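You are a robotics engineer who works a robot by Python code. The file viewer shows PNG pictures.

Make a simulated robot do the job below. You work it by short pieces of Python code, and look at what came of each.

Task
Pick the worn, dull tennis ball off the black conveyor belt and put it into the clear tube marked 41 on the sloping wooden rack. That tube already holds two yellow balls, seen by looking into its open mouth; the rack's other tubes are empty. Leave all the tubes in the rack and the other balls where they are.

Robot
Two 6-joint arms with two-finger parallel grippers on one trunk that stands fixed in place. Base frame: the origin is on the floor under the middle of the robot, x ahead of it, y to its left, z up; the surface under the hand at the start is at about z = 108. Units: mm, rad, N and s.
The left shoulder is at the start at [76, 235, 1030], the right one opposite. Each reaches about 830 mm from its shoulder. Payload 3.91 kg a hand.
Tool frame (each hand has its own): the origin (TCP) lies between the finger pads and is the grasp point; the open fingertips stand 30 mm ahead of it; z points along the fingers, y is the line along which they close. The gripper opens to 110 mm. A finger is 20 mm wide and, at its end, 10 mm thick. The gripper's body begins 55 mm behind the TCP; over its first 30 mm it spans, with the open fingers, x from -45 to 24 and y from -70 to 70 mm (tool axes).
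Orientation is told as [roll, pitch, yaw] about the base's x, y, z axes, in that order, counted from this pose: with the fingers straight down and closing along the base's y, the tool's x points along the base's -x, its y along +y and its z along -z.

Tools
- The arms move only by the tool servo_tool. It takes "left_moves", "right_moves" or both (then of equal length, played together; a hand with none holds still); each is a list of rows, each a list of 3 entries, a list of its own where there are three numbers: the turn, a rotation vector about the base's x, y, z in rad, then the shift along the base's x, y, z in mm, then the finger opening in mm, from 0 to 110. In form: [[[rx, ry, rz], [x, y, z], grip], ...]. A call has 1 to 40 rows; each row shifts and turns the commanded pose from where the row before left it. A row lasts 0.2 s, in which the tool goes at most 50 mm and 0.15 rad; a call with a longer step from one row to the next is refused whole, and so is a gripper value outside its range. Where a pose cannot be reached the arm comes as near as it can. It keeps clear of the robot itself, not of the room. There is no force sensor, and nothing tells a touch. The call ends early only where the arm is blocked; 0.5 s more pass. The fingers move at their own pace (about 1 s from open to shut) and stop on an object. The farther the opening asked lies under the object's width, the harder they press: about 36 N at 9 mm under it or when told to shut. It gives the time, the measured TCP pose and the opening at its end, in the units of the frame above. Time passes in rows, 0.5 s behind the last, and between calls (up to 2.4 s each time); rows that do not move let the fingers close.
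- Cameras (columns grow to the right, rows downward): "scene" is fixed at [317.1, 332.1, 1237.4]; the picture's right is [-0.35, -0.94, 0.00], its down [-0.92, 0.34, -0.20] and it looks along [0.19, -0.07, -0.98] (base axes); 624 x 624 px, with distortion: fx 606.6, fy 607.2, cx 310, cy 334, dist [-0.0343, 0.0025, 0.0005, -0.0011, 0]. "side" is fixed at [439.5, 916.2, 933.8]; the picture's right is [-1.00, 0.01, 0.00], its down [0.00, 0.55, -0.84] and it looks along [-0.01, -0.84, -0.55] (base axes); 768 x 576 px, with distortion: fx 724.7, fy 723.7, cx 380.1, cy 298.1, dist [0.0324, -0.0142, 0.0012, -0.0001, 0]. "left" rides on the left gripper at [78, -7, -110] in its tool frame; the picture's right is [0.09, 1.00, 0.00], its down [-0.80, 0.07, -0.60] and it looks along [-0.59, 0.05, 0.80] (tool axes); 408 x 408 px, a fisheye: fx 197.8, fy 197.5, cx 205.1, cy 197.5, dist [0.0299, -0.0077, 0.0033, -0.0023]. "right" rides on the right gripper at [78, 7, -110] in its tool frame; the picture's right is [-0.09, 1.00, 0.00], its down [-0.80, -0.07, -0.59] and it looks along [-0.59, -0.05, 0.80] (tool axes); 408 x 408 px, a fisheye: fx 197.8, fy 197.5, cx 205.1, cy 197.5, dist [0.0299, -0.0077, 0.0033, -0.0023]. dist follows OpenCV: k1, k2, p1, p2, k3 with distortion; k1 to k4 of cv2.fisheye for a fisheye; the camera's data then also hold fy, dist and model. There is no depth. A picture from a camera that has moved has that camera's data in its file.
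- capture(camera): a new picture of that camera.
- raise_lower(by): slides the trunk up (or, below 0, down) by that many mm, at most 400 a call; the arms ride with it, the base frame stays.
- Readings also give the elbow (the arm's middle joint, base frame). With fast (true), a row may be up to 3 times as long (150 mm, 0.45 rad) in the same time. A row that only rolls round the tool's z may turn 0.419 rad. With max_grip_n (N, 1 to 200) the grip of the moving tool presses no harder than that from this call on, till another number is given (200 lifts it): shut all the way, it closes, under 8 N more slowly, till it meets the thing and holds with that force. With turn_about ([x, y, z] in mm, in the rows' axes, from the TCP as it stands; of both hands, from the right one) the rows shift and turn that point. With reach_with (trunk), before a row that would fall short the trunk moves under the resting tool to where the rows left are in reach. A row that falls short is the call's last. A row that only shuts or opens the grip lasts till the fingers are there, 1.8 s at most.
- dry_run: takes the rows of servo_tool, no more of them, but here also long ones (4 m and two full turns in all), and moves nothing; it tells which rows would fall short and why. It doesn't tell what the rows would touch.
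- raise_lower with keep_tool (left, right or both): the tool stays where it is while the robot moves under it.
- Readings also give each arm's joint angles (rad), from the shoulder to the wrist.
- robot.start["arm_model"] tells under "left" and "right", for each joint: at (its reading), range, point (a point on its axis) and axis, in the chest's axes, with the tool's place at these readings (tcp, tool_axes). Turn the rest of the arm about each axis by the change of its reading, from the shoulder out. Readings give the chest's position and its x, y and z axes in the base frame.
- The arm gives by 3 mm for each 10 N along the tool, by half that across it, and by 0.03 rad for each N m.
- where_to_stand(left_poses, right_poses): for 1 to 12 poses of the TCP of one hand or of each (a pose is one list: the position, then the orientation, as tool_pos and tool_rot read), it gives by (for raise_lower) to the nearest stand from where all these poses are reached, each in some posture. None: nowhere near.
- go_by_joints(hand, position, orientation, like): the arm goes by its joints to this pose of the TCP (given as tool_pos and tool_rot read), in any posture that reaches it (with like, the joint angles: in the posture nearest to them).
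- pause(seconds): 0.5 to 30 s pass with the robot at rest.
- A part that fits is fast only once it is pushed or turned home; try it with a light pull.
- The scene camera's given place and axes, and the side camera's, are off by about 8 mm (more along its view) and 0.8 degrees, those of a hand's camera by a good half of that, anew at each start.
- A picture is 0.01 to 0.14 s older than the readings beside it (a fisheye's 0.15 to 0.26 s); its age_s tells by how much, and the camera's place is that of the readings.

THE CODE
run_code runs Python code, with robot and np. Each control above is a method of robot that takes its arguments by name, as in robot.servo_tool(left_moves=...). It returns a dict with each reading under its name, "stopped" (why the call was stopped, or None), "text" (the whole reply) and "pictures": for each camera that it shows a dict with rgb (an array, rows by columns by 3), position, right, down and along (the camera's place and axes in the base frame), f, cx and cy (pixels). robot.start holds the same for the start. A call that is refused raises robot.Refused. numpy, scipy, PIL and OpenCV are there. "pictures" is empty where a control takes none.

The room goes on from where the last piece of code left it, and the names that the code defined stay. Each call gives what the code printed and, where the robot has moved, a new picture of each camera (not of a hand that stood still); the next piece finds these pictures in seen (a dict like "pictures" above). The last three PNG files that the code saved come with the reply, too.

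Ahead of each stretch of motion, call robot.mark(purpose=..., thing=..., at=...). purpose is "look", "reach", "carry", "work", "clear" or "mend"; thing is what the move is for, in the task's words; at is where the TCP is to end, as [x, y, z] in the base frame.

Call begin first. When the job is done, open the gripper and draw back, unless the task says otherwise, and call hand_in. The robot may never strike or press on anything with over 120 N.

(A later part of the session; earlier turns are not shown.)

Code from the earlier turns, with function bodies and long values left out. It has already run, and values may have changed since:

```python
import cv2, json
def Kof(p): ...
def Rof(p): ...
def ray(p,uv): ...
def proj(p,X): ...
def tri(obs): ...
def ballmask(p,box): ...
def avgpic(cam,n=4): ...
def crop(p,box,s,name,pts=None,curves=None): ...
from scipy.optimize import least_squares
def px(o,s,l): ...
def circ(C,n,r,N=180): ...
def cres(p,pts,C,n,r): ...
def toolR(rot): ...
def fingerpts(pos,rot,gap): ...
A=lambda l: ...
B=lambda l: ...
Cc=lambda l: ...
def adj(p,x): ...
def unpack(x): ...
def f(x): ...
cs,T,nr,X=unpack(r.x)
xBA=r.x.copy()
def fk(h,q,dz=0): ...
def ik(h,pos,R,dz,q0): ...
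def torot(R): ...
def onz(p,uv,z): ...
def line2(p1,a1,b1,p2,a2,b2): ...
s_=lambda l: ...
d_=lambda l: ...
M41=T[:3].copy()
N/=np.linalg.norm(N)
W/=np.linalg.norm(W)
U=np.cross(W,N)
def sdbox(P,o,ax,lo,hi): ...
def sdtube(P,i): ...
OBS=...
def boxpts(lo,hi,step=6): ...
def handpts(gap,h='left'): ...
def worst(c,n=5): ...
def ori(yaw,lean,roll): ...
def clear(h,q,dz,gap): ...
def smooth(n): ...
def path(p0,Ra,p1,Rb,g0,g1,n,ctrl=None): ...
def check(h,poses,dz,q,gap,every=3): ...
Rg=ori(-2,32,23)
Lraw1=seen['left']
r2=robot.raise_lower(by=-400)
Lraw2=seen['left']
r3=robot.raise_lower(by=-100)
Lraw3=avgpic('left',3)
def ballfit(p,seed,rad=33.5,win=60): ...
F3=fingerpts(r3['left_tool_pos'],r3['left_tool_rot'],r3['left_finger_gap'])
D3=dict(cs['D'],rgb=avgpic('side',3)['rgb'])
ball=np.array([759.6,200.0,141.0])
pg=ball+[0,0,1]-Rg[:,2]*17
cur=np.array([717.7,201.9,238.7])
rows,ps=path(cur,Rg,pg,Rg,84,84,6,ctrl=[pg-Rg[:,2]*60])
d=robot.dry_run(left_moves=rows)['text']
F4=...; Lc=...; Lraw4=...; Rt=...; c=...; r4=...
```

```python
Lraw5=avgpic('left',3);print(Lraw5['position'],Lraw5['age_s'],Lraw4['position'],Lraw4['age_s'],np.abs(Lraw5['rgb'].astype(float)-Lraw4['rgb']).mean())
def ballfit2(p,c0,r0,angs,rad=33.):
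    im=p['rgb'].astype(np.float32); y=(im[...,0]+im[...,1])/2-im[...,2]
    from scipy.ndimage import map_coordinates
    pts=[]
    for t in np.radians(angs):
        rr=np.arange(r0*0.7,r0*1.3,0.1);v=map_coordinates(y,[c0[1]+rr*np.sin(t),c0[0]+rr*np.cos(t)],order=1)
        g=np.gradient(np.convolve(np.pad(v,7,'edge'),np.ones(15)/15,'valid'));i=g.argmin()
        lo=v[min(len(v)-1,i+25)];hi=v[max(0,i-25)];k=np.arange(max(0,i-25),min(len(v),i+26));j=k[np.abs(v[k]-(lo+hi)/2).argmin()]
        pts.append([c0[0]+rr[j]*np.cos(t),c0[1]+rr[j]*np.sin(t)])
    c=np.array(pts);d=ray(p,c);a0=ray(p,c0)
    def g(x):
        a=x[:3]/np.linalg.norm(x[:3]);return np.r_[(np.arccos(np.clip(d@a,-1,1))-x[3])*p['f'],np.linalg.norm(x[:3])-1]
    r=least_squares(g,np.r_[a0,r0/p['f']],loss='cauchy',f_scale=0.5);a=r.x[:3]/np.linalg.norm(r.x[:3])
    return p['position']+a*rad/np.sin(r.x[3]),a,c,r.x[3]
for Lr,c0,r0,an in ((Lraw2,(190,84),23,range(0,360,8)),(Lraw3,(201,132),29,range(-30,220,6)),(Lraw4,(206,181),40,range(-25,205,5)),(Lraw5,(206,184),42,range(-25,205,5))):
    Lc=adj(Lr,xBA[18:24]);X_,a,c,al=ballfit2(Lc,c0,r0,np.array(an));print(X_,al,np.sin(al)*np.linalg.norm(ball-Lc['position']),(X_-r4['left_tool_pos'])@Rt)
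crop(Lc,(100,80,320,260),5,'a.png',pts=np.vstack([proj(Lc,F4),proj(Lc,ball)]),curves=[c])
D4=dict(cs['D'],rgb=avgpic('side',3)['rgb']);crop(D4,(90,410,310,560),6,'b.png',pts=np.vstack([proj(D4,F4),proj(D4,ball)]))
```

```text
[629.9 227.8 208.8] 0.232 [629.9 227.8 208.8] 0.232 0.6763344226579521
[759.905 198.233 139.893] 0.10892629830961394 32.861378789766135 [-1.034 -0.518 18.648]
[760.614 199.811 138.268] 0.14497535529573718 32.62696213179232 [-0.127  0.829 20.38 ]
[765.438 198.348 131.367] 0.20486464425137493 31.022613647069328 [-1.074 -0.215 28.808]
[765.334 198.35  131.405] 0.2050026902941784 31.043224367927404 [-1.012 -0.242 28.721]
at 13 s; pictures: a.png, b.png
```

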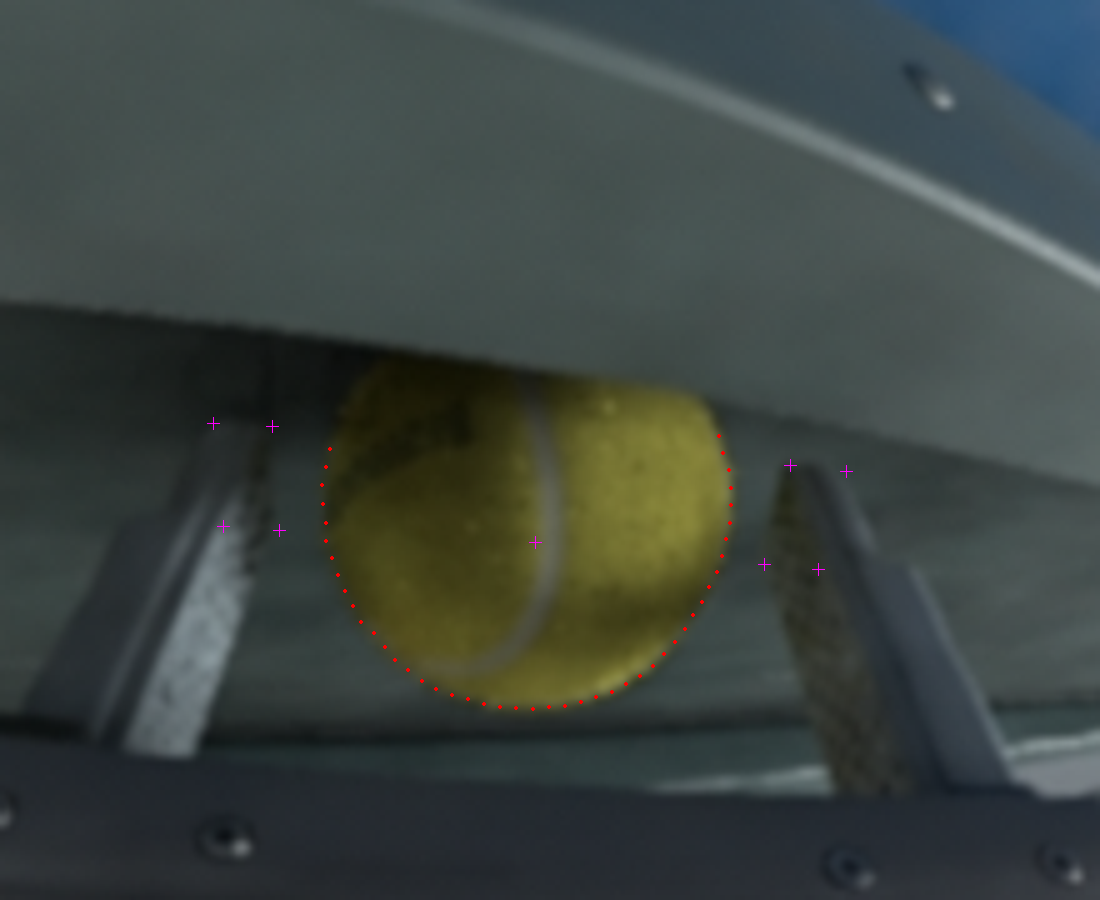

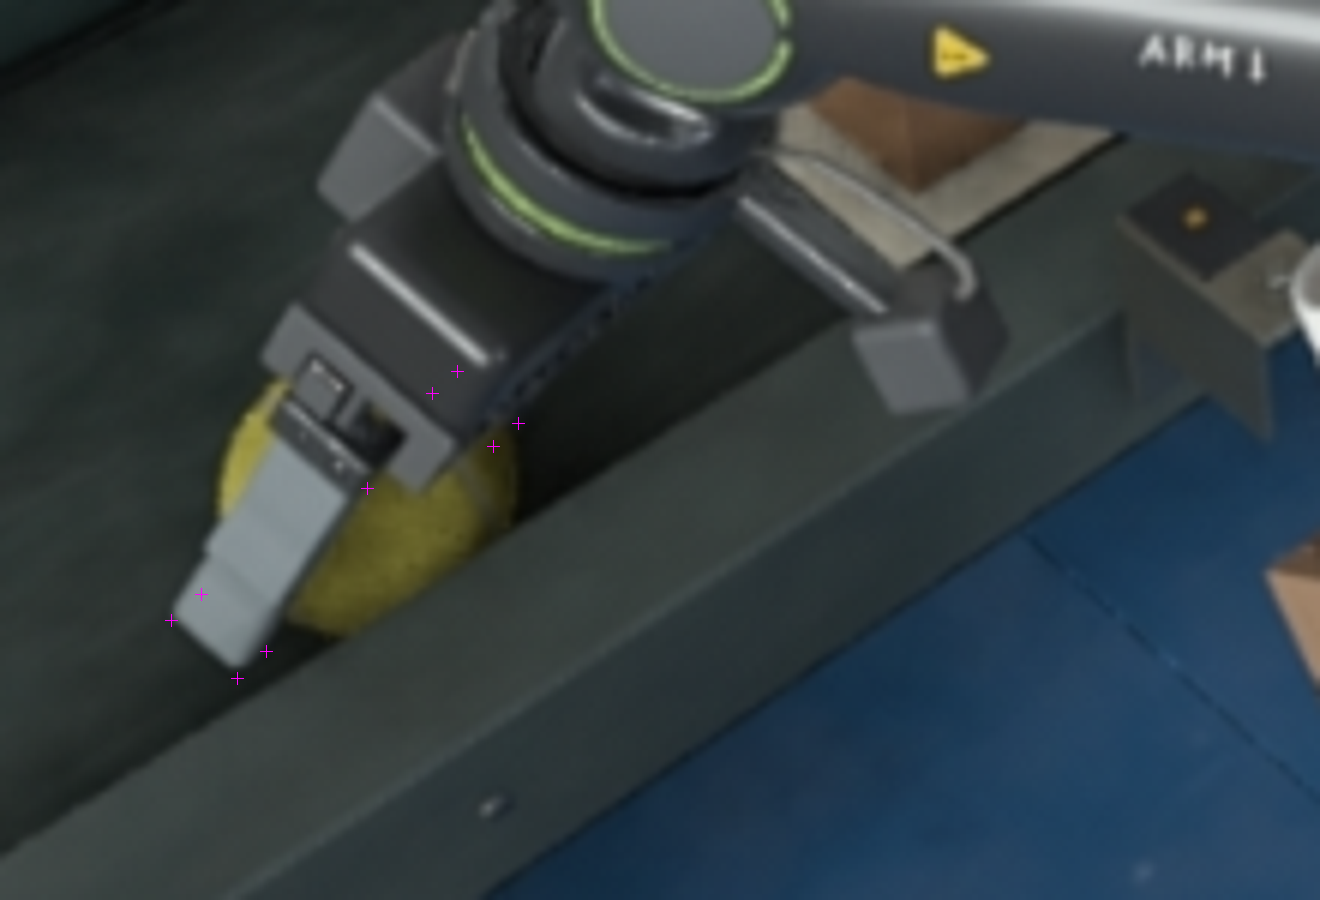

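```python
r5=robot.pause(seconds=0.5);print(r5['left_tool_pos'],r5['left_tool_rot'])
Lraw5=avgpic('left',3);Lc=adj(Lraw5,xBA[18:24]);X_,a,c,al=ballfit2(Lc,(206,186),42,np.arange(-25,205,5));Rt=toolR(r5['left_tool_rot'])
print(X_,al,(X_-r5['left_tool_pos'])@Rt)
F4=fingerpts(r5['left_tool_pos'],r5['left_tool_rot'],r5['left_finger_gap'])
crop(Lc,(100,80,320,260),5,'a.png',pts=np.vstack([proj(Lc,F4),proj(Lc,ball)]),curves=[c])
```

```text
[749.1, 199.9, 155.5] [0.246, -0.509, -0.499]
[762.597 199.06  137.033] 0.21122285380509814 [-1.701  0.168 22.825]
at 14 s; pictures: scene, side, a.png
```

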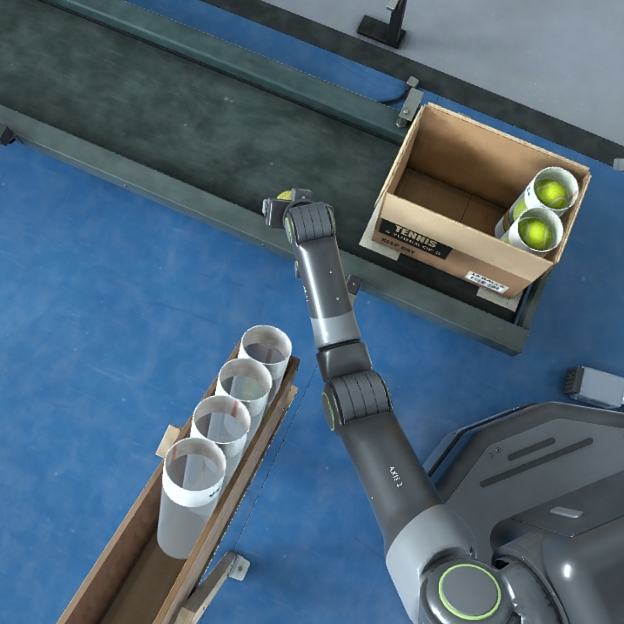

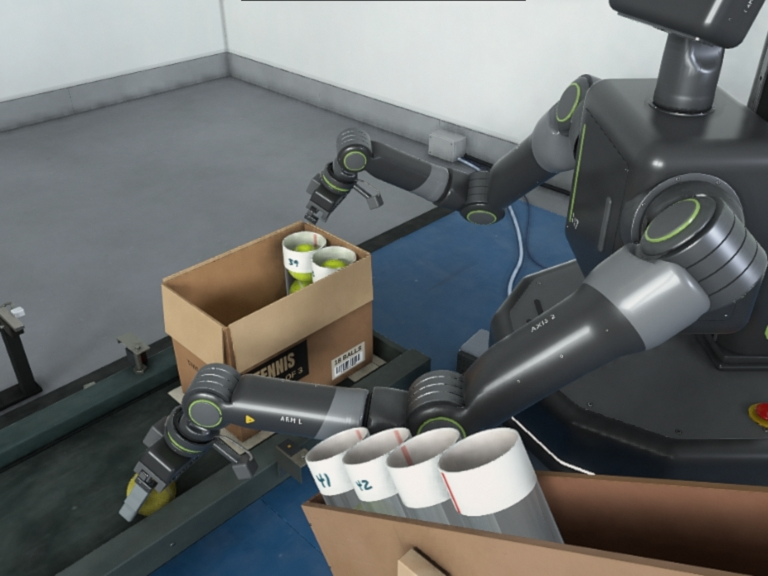

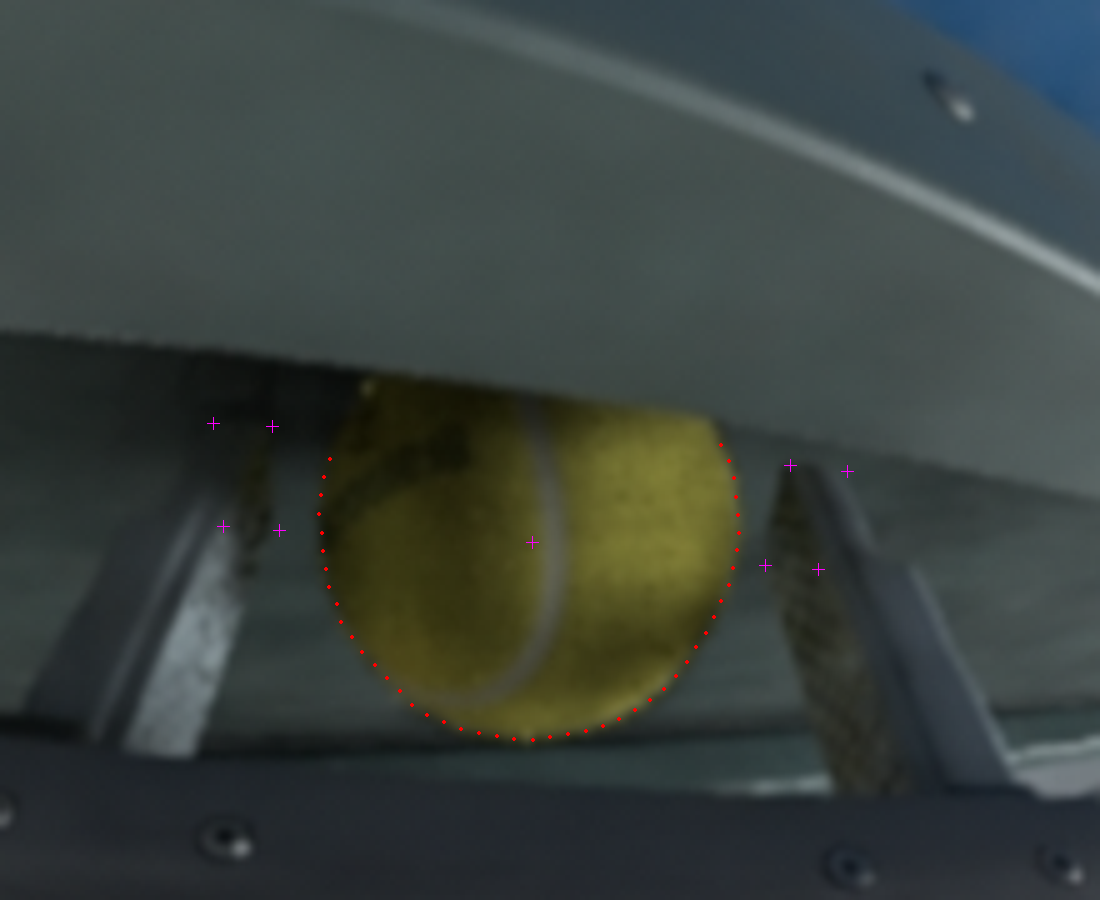

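```python
robot.mark(purpose='reach',thing='worn tennis ball',at=[float(v) for v in pg])
r6=robot.servo_tool(left_moves=[[[0,0,0],[0,0,0],0]],max_grip_n=20);print(r6['text'])
Lraw6=avgpic('left',3);Lc=adj(Lraw6,xBA[18:24]);X_,a,c,al=ballfit2(Lc,(206,186),42,np.arange(20,160,4));Rt=toolR(r6['left_tool_rot'])
print(X_,al,(X_-r6['left_tool_pos'])@Rt)
F4=fingerpts(r6['left_tool_pos'],r6['left_tool_rot'],r6['left_finger_gap'])
crop(Lc,(100,80,320,260),5,'a.png',pts=np.vstack([proj(Lc,F4),proj(Lc,ball)]),curves=[c])
```

```text
clock: 15.9
left_tool_pos: [751.4, 198.0, 156.1]
left_tool_rot: [0.238, -0.508, -0.497]
left_finger_gap: 64.2
left_joint angles: [0.831, 0.098, 0.0, 0.848, 0.093, -1.096, -0.298]
left_elbow: [361.4, 237.5, 313.0]
right_tool_pos: [570.5, -431.5, 239.9]
right_tool_rot: [-0.003, -0.486, -0.343]
right_finger_gap: 110.1
right_joint angles: [0.375, 0.658, 0.0, 1.728, 0.468, -1.627, 0.483]
right_elbow: [221.3, -438.0, 285.7]
left joints allow a turn about the tool's z of: [2.618, -3.316]
trunk travel left (down, up): [-25.0, 915.0]
chest position: [1.8, -0.2, 536.9]
chest axes: [[1.0, 0.0, -0.0046], [0.0, 1.0, 0.0011], [0.0046, -0.0011, 1.0]]
[771.171 195.947 136.397] 0.20328740808419568 [-6.455  1.243 27.205]
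at 16 s; pictures: scene, left, side, a.png
```

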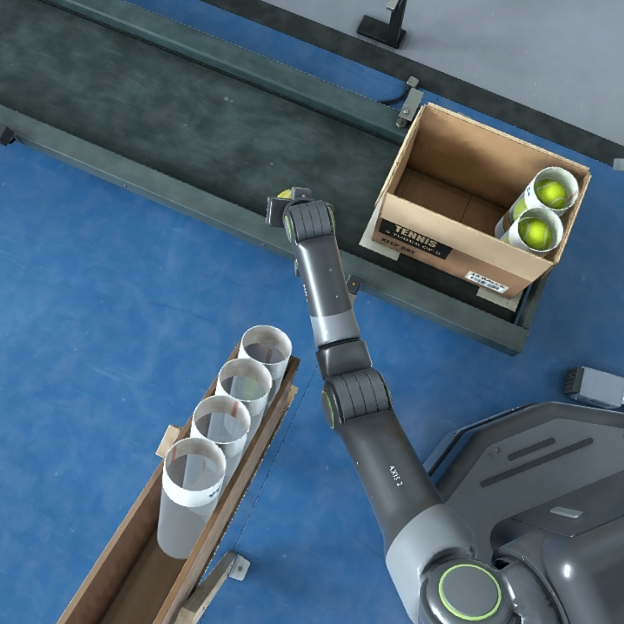

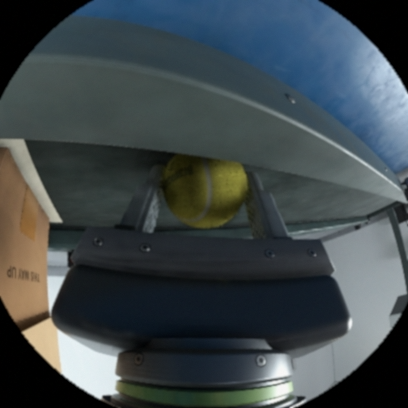

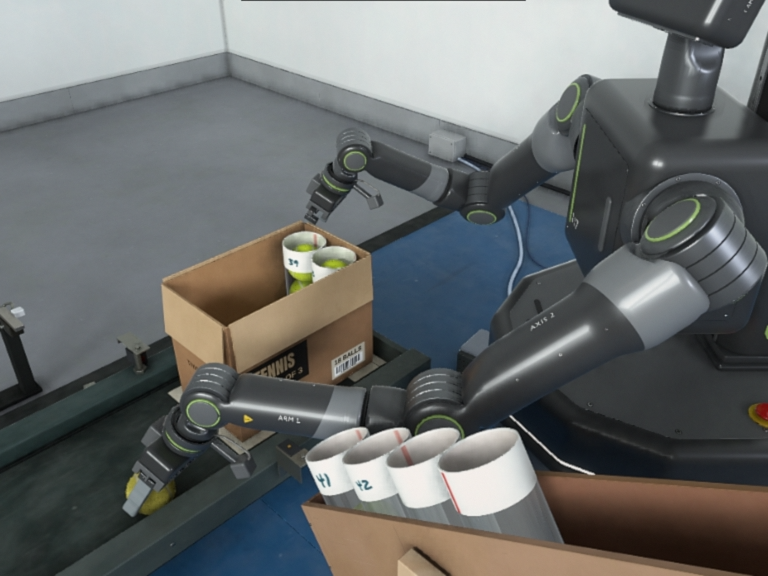

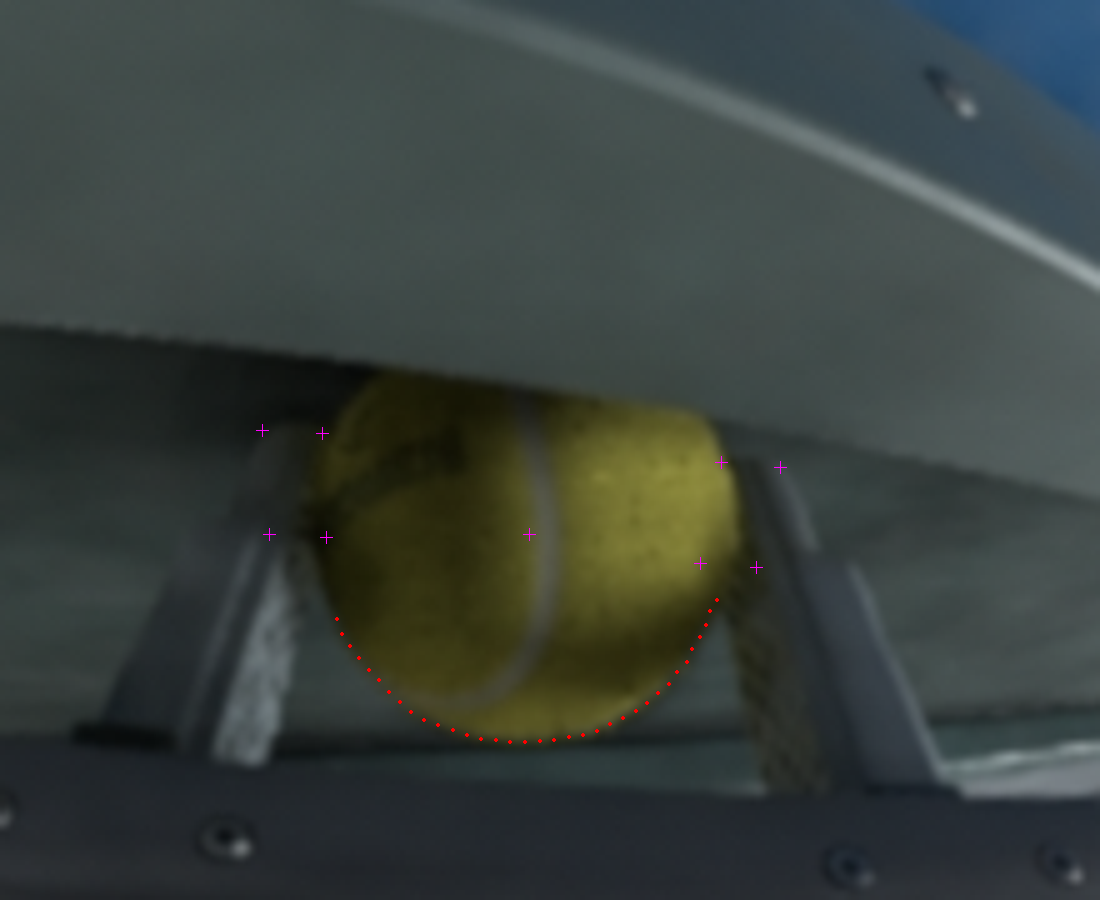

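```python
bt=np.array([-1,0,21.])
yawW=np.degrees(np.arctan2(N[1],N[0]));print(yawW,np.degrees(np.arccos(N[2])))
q6=np.array(r6['left_joint angles'])
for dz in(-300,-250,-200,-150,-100):
  for lean in(-33,-20,-10,0):
    R=ori(yawW,lean,0);o=[]
    for hgt in (16,90):
        pos=M41+N*hgt-R@bt
        q,e=ik('left',pos,R,dz,q6);c=clear('left',q,dz,64)
        o.append(f"{e:.0f} {q.round(2)} {worst(c,3) if hgt==16 else ''}")
    print(dz,lean,' | '.join(o))
```

```text
-45.390269433494915 33.455341812448886
-300 -33 83 [ 0.46  0.07  0.    1.46 -0.54 -2.01 -1.02] fing/tubes:-13 fing/rack:11 body/tubes:41 | 89 [ 1.29  0.16  0.    0.03 -0.16 -2.01 -0.75] 
-300 -20 72 [ 0.41  0.25  0.    1.61 -0.01 -2.01 -0.83] fing/tubes:-15 fing/rack:14 body/tubes:35 | 102 [ 0.53  0.14  0.    1.61 -0.22 -2.01 -0.89] 
-300 -10 50 [ 0.37  0.4   0.    1.72  0.39 -2.01 -0.66] fing/tubes:-19 fore/tubes:27 fing/rack:29 | 79 [ 0.48  0.43  0.    1.73  0.52 -2.01 -0.57] 
-300 0 22 [ 0.35  0.46  0.    1.78  0.56 -2.01 -0.57] fing/tubes:-6 fore/tubes:23 cam/tubes:34 | 49 [ 0.46  0.49  0.    1.8   0.68 -2.01 -0.48] 
-250 -33 53 [ 0.51  0.11  0.    1.25 -0.37 -2.01 -0.9 ] fing/tubes:-17 fing/rack:25 body/tubes:58 | 78 [ 1.12  0.14  0.    0.24 -0.18 -2.01 -0.74] 
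-250 -20 41 [ 0.42  0.21  0.    1.48 -0.05 -2.01 -0.82] fing/tubes:-17 fing/rack:30 body/tubes:57 | 73 [ 0.53  0.16  0.    1.48 -0.12 -2.01 -0.83] 
-250 -10 23 [ 0.37  0.3   0.    1.6   0.22 -2.01 -0.73] fing/tubes:-8 fing/rack:39 body/tubes:60 | 55 [ 0.47  0.3   0.    1.62  0.26 -2.01 -0.69] 
-250 0 0 [ 0.34  0.37  0.    1.68  0.4  -2.   -0.66] fing/tubes:2 fing/rack:50 fore/tubes:54 | 29 [ 0.44  0.38  0.    1.71  0.48 -2.01 -0.59] 
-200 -33 19 [ 0.53  0.12  0.    1.11 -0.29 -2.01 -0.84] fing/tubes:-4 fing/rack:44 body/tubes:81 | 50 [ 0.69  0.09  0.    0.99 -0.33 -2.01 -0.83] 
-200 -20 8 [ 0.44  0.19  0.    1.35 -0.06 -2.01 -0.81] fing/tubes:0 fing/rack:48 body/tubes:79 | 41 [ 0.53  0.15  0.    1.35 -0.1  -2.01 -0.81] 
-200 -10 0 [ 0.37  0.25  0.    1.48  0.14 -1.97 -0.76] fing/tubes:3 fing/rack:51 body/tubes:76 | 26 [ 0.47  0.23  0.    1.51  0.14 -2.01 -0.74] 
-200 0 0 [ 0.3   0.33  0.    1.57  0.34 -1.86 -0.72] fing/tubes:2 fing/rack:50 cam/tubes:57 | 4 [ 0.43  0.3   0.    1.61  0.33 -2.01 -0.66] 
-150 -33 0 [ 0.54  0.11  0.    0.97 -0.26 -1.92 -0.79] fing/tubes:7 fing/rack:55 body/tubes:92 | 15 [ 0.65  0.08  0.    0.96 -0.29 -2.01 -0.79] 
-150 -20 0 [ 0.43  0.17  0.    1.2  -0.07 -1.88 -0.79] fing/tubes:5 fing/rack:53 body/tubes:84 | 7 [ 0.53  0.14  0.    1.25 -0.09 -2.01 -0.79] 
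-150 -10 0 [ 0.36  0.23  0.    1.34  0.11 -1.81 -0.78] fing/tubes:3 fing/rack:51 body/tubes:76 | 0 [ 0.46  0.19  0.    1.4   0.09 -1.98 -0.75] 
-150 0 0 [ 0.28  0.29  0.    1.43  0.29 -1.71 -0.76] fing/tubes:2 fing/rack:50 cam/tubes:57 | 0 [ 0.39  0.26  0.    1.5   0.27 -1.88 -0.71] 
-100 -33 0 [ 0.59  0.11  0.    0.7  -0.25 -1.72 -0.72] fing/tubes:7 fing/rack:55 body/tubes:92 | 0 [ 0.65  0.08  0.    0.83 -0.27 -1.9  -0.74] 
-100 -20 0 [ 0.45  0.15  0.    1.01 -0.08 -1.7  -0.77] fing/tubes:5 fing/rack:53 body/tubes:84 | 0 [ 0.53  0.12  0.    1.11 -0.1  -1.88 -0.76] 
-100 -10 0 [ 0.36  0.2   0.    1.16  0.08 -1.64 -0.79] fing/tubes:3 fing/rack:51 body/tubes:76 | 0 [ 0.44  0.17  0.    1.26  0.06 -1.82 -0.76] 
-100 0 0 [ 0.28  0.26  0.    1.26  0.26 -1.55 -0.8 ] fing/tubes:2 fing/rack:50 cam/tubes:57 | 0 [ 0.37  0.23  0.    1.37  0.23 -1.73 -0.75]
at 16 s; pictures: none, as the robot has not moved
```

```python
ws=[min(clear('left',q6,dz,64).items(),key=lambda t:t[1]) for dz in range(-500,-99,25)]
print([(k,round(v)) for k,v in ws])
if min(v for k,v in ws)>3:
    robot.mark(purpose='carry',thing='worn tennis ball',at=[751.,199.,556.])
    r7=robot.raise_lower(by=400);print(r7['text'])
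    Lraw7=avgpic('left',3);Lc=adj(Lraw7,xBA[18:24]);Rt=toolR(r7['left_tool_rot'])
    X_,a,c,al=ballfit2(Lc,(206,186),42,np.r_[np.arange(25,155,4),np.arange(205,335,4)])
    print(X_,al,(X_-r7['left_tool_pos'])@Rt)
    F4=fingerpts(r7['left_tool_pos'],r7['left_tool_rot'],r7['left_finger_gap'])
    crop(Lc,(100,80,320,260),5,'a.png',pts=proj(Lc,F4),curves=[c])
    D7=dict(cs['D'],rgb=avgpic('side',3)['rgb']);u=proj(D7,np.array(r7['left_tool_pos'])+Rt@bt);print(u)
    crop(D7,(max(0,int(u[0])-60),int(u[1])-80,int(u[0])+100,int(u[1])+60),6,'b.png',pts=np.vstack([proj(D7,F4),u]))
```

```text
[(('fing', 'belt'), 8), (('fing', 'rail'), 22), (('fore', 'tubes'), 30), (('fore', 'tubes'), 38), (('fore', 'tubes'), 50), (('body', 'box'), 58), (('body', 'box'), 61), (('body', 'box'), 66), (('body', 'box'), 75), (('body', 'box'), 90), (('body', 'box'), 109), (('fing', 'box'), 128), (('fing', 'box'), 143), (('fing', 'box'), 159), (('fing', 'box'), 176), (('fing', 'box'), 195), (('fing', 'box'), 215)]
clock: 21.4
left_tool_pos: [752.3, 198.0, 555.6]
left_tool_rot: [0.238, -0.508, -0.497]
left_finger_gap: 64.2
left_joint angles: [0.824, 0.098, 0.0, 0.866, 0.091, -1.107, -0.298]
left_elbow: [360.2, 236.9, 708.5]
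right_tool_pos: [570.0, -431.8, 637.9]
right_tool_rot: [-0.003, -0.486, -0.343]
right_finger_gap: 110.1
right_joint angles: [0.374, 0.661, 0.0, 1.731, 0.471, -1.628, 0.485]
right_elbow: [224.2, -440.7, 683.1]
trunk travel left (down, up): [-425.0, 515.0]
chest position: [4.2, -1.6, 933.6]
chest axes: [[1.0, 0.0, -0.0047], [0.0, 1.0, 0.0011], [0.0047, -0.0011, 1.0]]
[764.188 196.832 537.337] 0.21302616483214734 [-0.733 -0.514 21.804]
[ 84.619 242.528]
at 21 s; pictures: scene, right, left, side, a.png, b.png
```

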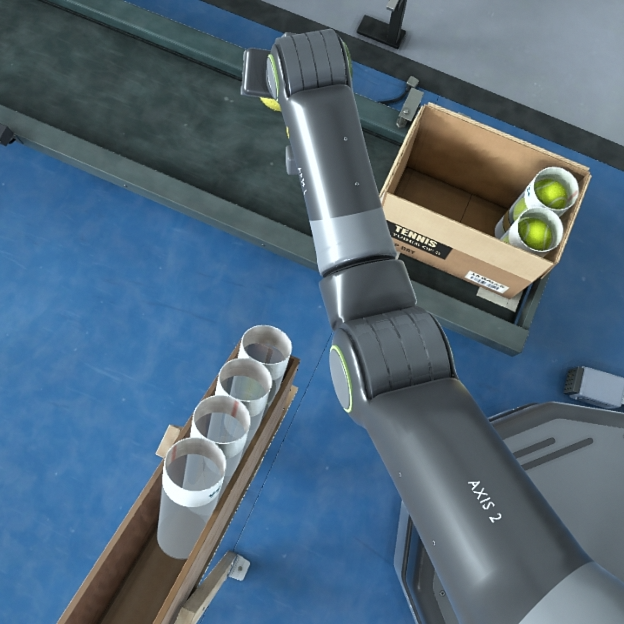

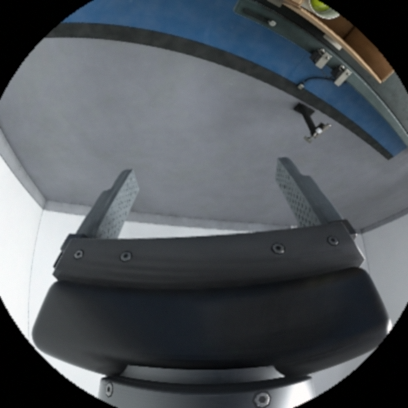

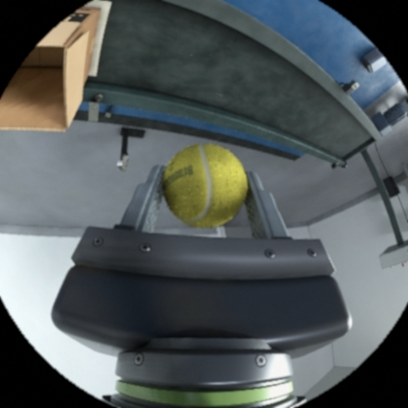

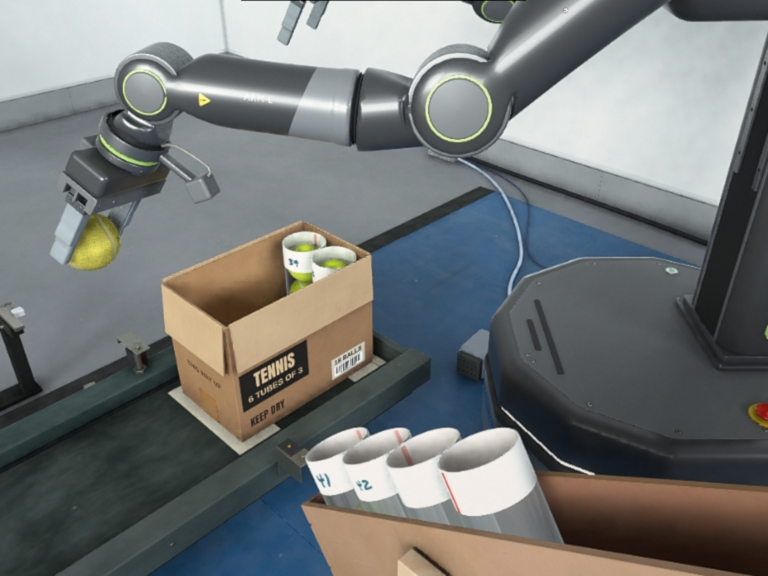

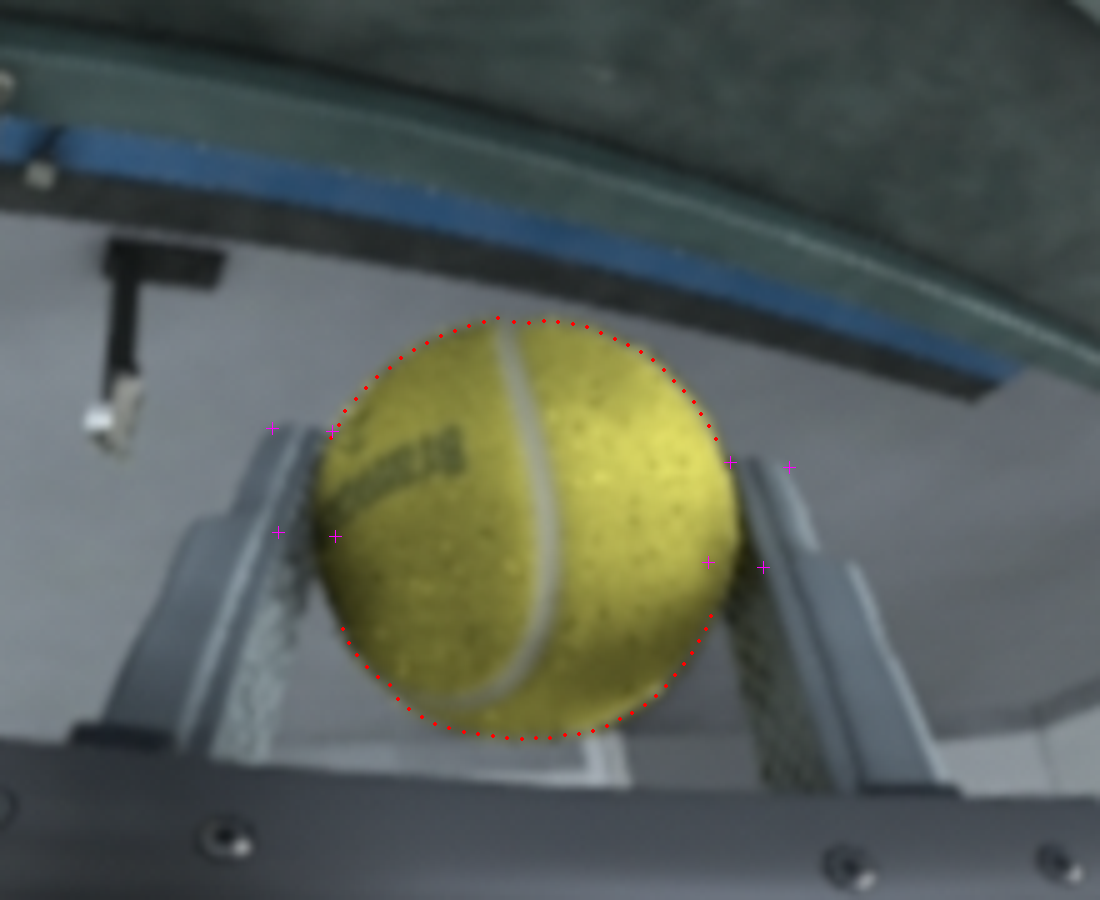

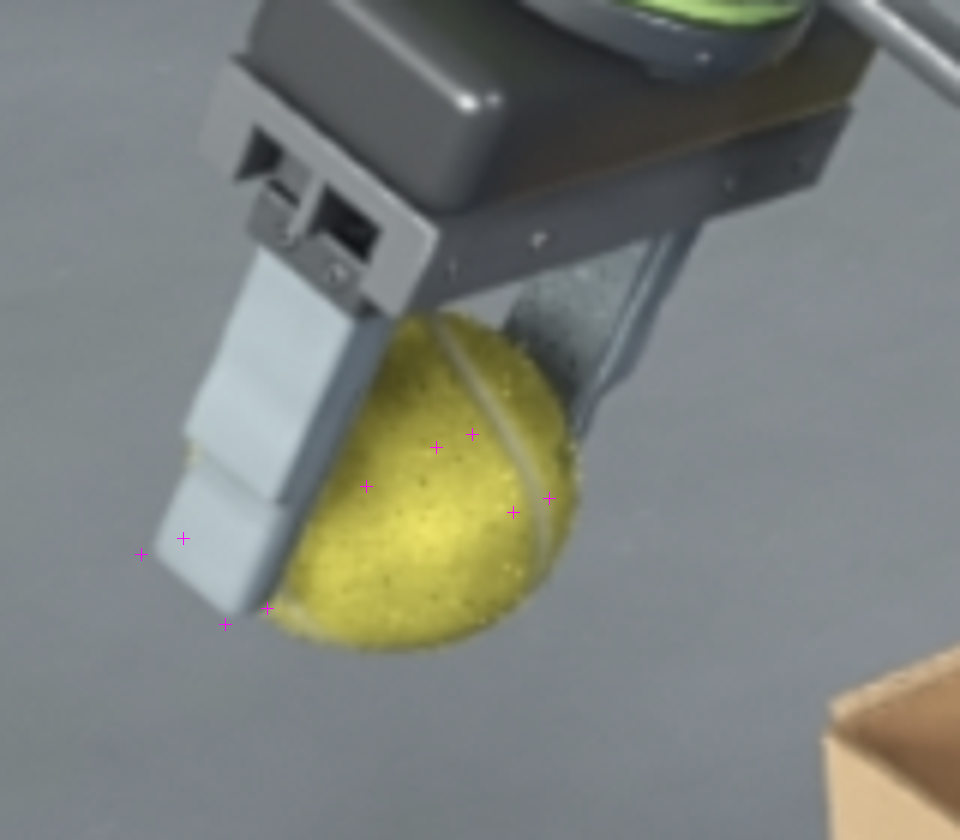

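```python
bt=np.array([-0.5,0,21.])
Ri=ori(yawW,-30,0)
ppi=M41+N*62-Ri@bt
cur=np.array([751.5,199.3,556.0]);Rc=Rg
rows,ps=path(cur,Rc,ppi,Ri,0,0,14,ctrl=[ppi+N*110])
print(max(np.linalg.norm(r_[0]) for r_ in rows),max(np.linalg.norm(r_[1]) for r_ in rows))
qi=check('left',ps,-100,np.array(r7['left_joint angles']),64,2)
print([round(float(min(fn(np.array([p+R@bt]))[0] for fn in OBS.values())-33)) for p,R in ps])
d=robot.dry_run(left_moves=rows+[[[0,0,0],list(-N*48),0]])['text'];print(d)
if d.startswith('every row'):
    robot.mark(purpose='carry',thing='worn tennis ball to tube 41',at=[float(v) for v in ppi])
    r8=robot.servo_tool(left_moves=rows+[[[0,0,0],[0,0,0],0]]);print(r8['text'],ppi,torot(Ri))
    Lraw8=avgpic('left',3);Lc=adj(Lraw8,xBA[18:24]);Rt=toolR(r8['left_tool_rot'])
    F8=fingerpts(r8['left_tool_pos'],r8['left_tool_rot'],r8['left_finger_gap'])
    cv_=[circ(M41+U*73.7*i,N,36.7,40) for i in range(3)]
    crop(Lc,(110,40,300,240),6,'a.png',pts=proj(Lc,F8),curves=[proj(Lc,c) for c in cv_])
    D8=dict(cs['D'],rgb=avgpic('side',3)['rgb']);u=proj(D8,np.array(r8['left_tool_pos'])+Rt@bt)
    crop(D8,(250,330,420,510),6,'b.png',pts=np.vstack([proj(D8,F8),u]),curves=[proj(D8,cv_[0])])
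    S8=dict(cs['S'],rgb=avgpic('scene',3)['rgb'])
    crop(S8,(200,250,350,400),6,'c.png',pts=np.vstack([proj(S8,F8),proj(S8,np.array(r8['left_tool_pos'])+Rt@bt)]),curves=[proj(S8,cv_[0])])
```

```text
0.09516036830076485 25.650462435878048
left 0 [752. 199. 556.] 0.0 [ 0.84  0.1   0.    0.85  0.09 -1.1  -0.3 ] [362. 236. 712.] fing/box:217 body/box:247 upper/tubes:249
left 2 [731. 206. 552.] 0.0 [ 0.8   0.1   0.    0.92  0.09 -1.22 -0.33] [354. 240. 702.] fing/box:207 upper/tubes:239 body/box:247
left 4 [686. 220. 542.] 0.0 [ 0.74  0.11  0.    1.05  0.06 -1.44 -0.4 ] [338. 245. 686.] fing/box:194 upper/tubes:222 fore/tubes:235
left 6 [639. 236. 527.] 0.0 [ 0.68  0.11  0.    1.12  0.02 -1.63 -0.48] [323. 248. 672.] fing/box:190 fing/tubes:209 upper/tubes:210
left 8 [595. 254. 507.] 0.0 [ 0.63  0.1   0.    1.15 -0.04 -1.78 -0.57] [308. 251. 660.] fing/tubes:163 fing/box:200 upper/tubes:200
left 10 [556. 273. 481.] 0.0 [ 0.58  0.1   0.    1.11 -0.12 -1.86 -0.66] [296. 252. 650.] fing/tubes:118 fing/rack:166 upper/tubes:195
left 12 [526. 292. 448.] 0.0 [ 0.57  0.1   0.    0.98 -0.2  -1.86 -0.73] [293. 251. 648.] fing/tubes:73 fing/rack:121 body/tubes:156
left 14 [516. 300. 430.] 0.0 [ 0.59  0.1   0.    0.87 -0.23 -1.84 -0.75] [298. 250. 652.] fing/tubes:52 fing/rack:100 body/tubes:136
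[223, 220, 213, 205, 198, 194, 191, 168, 145, 122, 98, 74, 51, 35, 29]
every row is in reach
clock: 24.4
left_tool_pos: [517.3, 299.2, 427.6]
left_tool_rot: [0.0, 0.526, -0.795]
left_finger_gap: 64.2
left_joint angles: [0.583, 0.094, 0.0, 0.873, -0.229, -1.831, -0.747]
left_elbow: [295.9, 250.3, 650.6]
right_tool_pos: [568.8, -431.6, 640.8]
right_tool_rot: [-0.003, -0.486, -0.343]
right_finger_gap: 110.1
right_joint angles: [0.375, 0.661, 0.0, 1.731, 0.473, -1.63, 0.485]
right_elbow: [221.8, -440.7, 684.4]
left joints allow a turn about the tool's z of: [2.269, -3.665]
trunk travel left (down, up): [-425.0, 515.0]
chest position: [4.1, -1.1, 933.3]
chest axes: [[1.0, 0.0, -0.0042], [0.0, 1.0, 0.0008], [0.0042, -0.0008, 1.0]] [515.921 300.261 430.339] [-0.     0.524 -0.792]
at 24 s; pictures: scene, left, side, a.png, b.png, c.png
```

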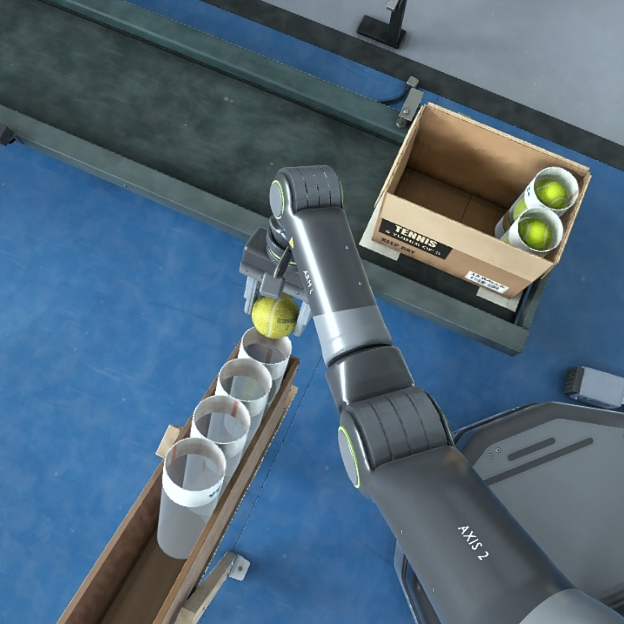

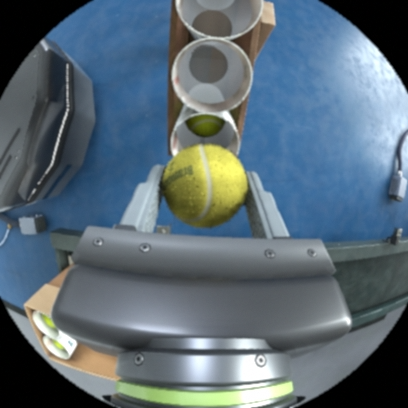

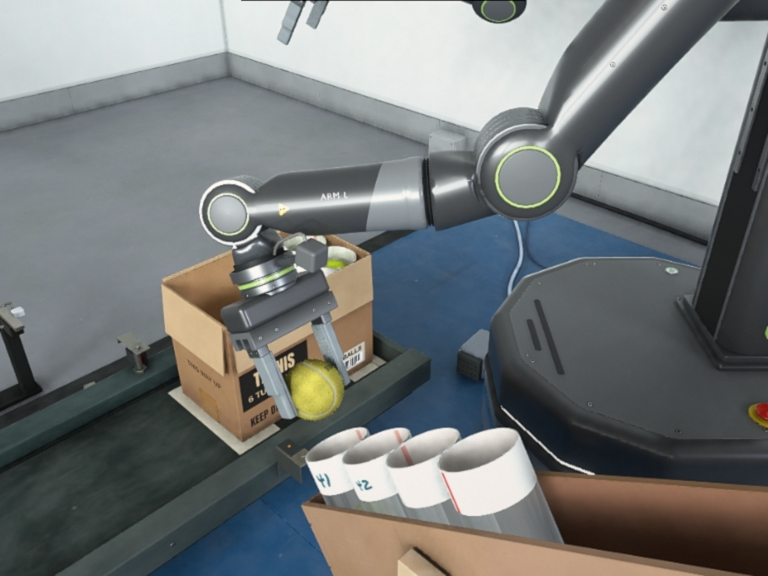

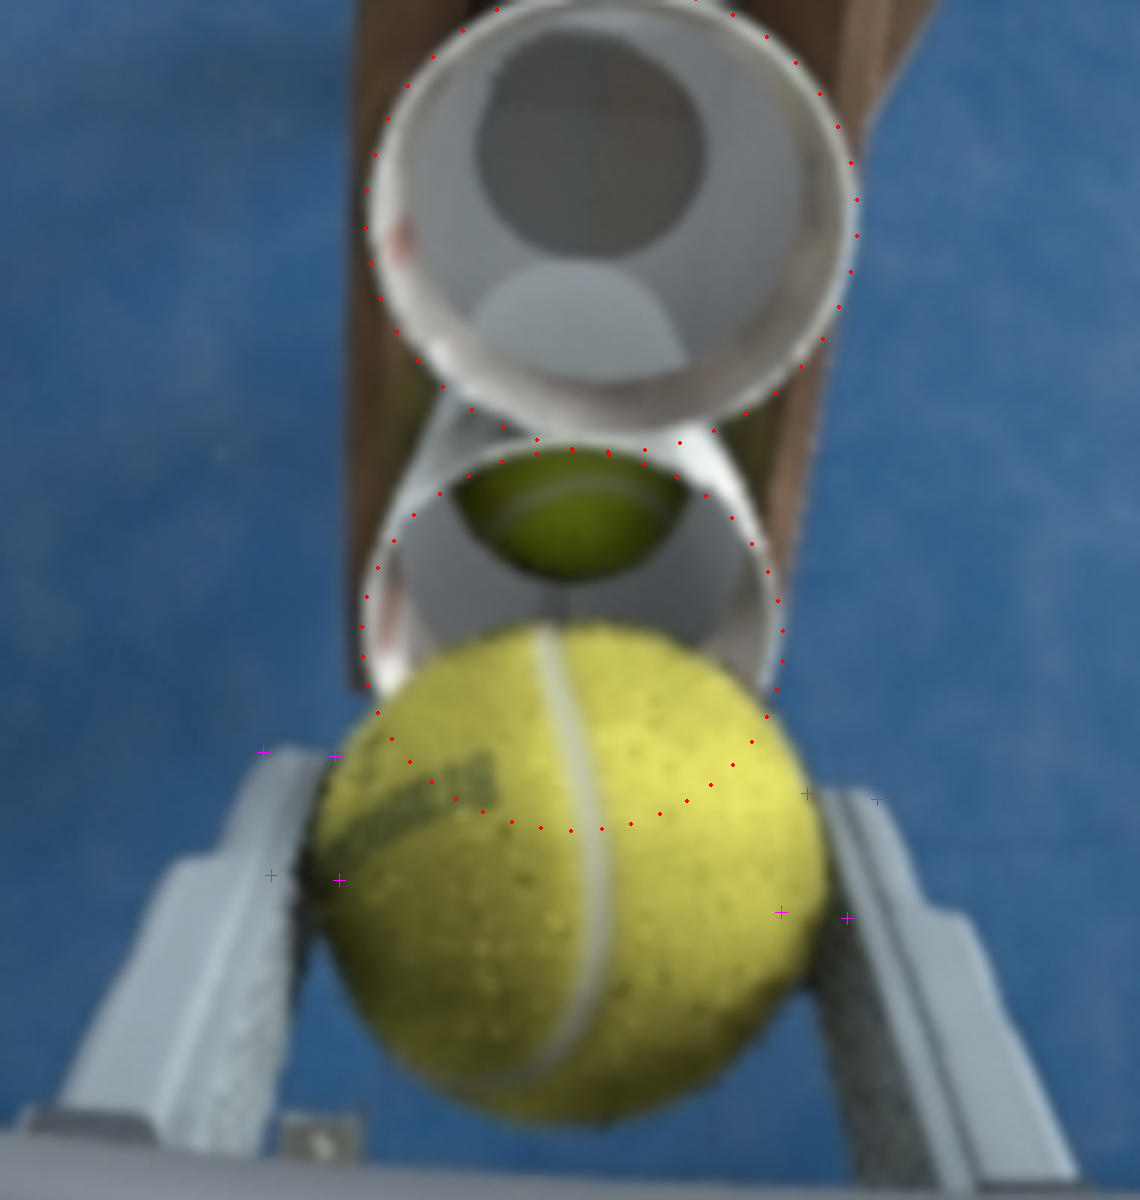

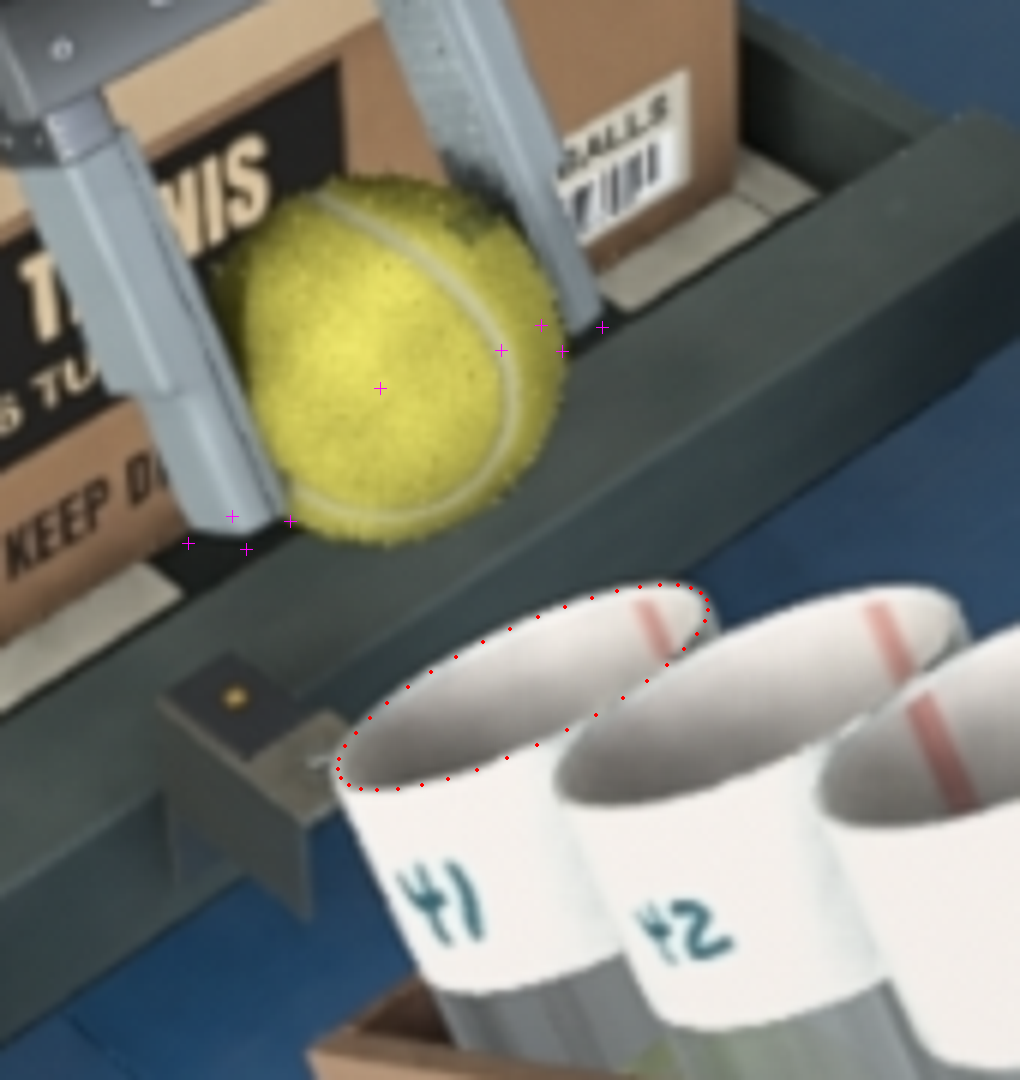

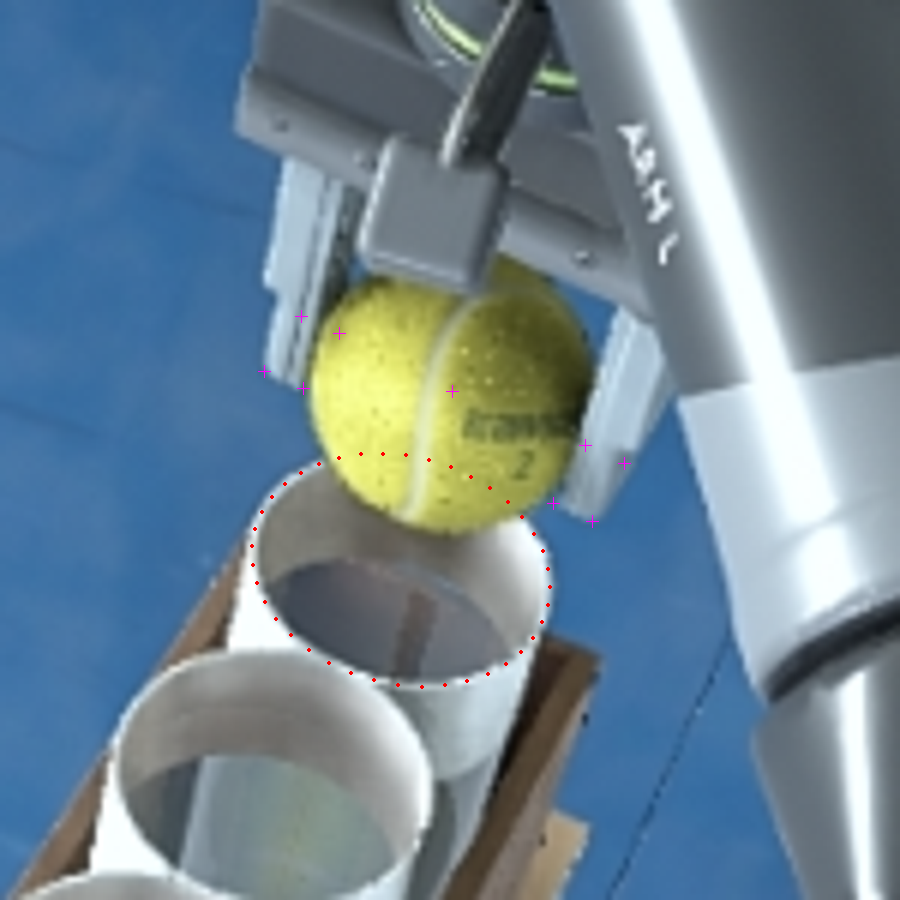

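```python
Xd,ad,cd,_=ballfit2(D8,px((250,330),6,(385,360)),31,np.r_[np.arange(-30,115,4),np.arange(225,285,4)])
Xs,as_,cs_,_=ballfit2(S8,px((200,250),6,(453,393)),23.5,np.arange(20,230,4))
Xb,e=tri([(D8,proj(D8,Xd)),(S8,proj(S8,Xs))]);Fr=np.array([U,W,N])
print('fixed cams',Xb,e,(Xb-M41)@Fr.T,'in tool',(Xb-r8['left_tool_pos'])@Rt,Xd,Xs)
print('reading',(np.array(r8['left_tool_pos'])+Rt@bt-M41)@Fr.T)
r42=px((110,40),6,[(372,200),(385,130),(425,62),(490,12),(740,18),(800,70),(838,135),(852,210),(835,295),(790,365),(720,412),(600,436),(510,415),(440,365),(392,295)])
r41=px((110,40),6,[(366,620),(378,560),(410,510),(470,466),(560,443),(640,452),(705,485),(750,535),(775,610),(770,680),(375,690)])
def g(x): return np.r_[cres(Lc,r41,M41+x@Fr,N,36.7),cres(Lc,r42,M41+U*73.7+x@Fr,N,36.7)]
rr_=least_squares(g,np.zeros(3));print('hand cam tube offset',rr_.x,np.std(rr_.fun))
Xh,_,_,_=ballfit2(Lc,(206,186),42,np.r_[np.arange(25,155,4),np.arange(205,335,4)])
print('hand cam',(Xh-M41)@Fr.T-rr_.x,(Xh-r8['left_tool_pos'])@Rt)
crop(D8,(250,330,420,510),6,'b.png',pts=[proj(D8,Xb)],curves=[cd]);crop(S8,(200,250,350,400),6,'c.png',pts=[proj(S8,Xb)],curves=[cs_])
```

```text
fixed cams [509.217 306.962 416.495] [0.3, 0.3] [ 2.04   0.071 66.156] in tool [ 4.112 -0.334 15.228] [510.388 298.978 409.795] [514.303 306.419 393.326]
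reading [-2.898 -0.272 60.661]
hand cam tube offset [ 0.861  0.139 -4.75 ] 0.30510424362137756
hand cam [-3.407 -0.646 65.856] [-0.175  0.236 20.536]
at 24 s; pictures: b.png, c.png
```

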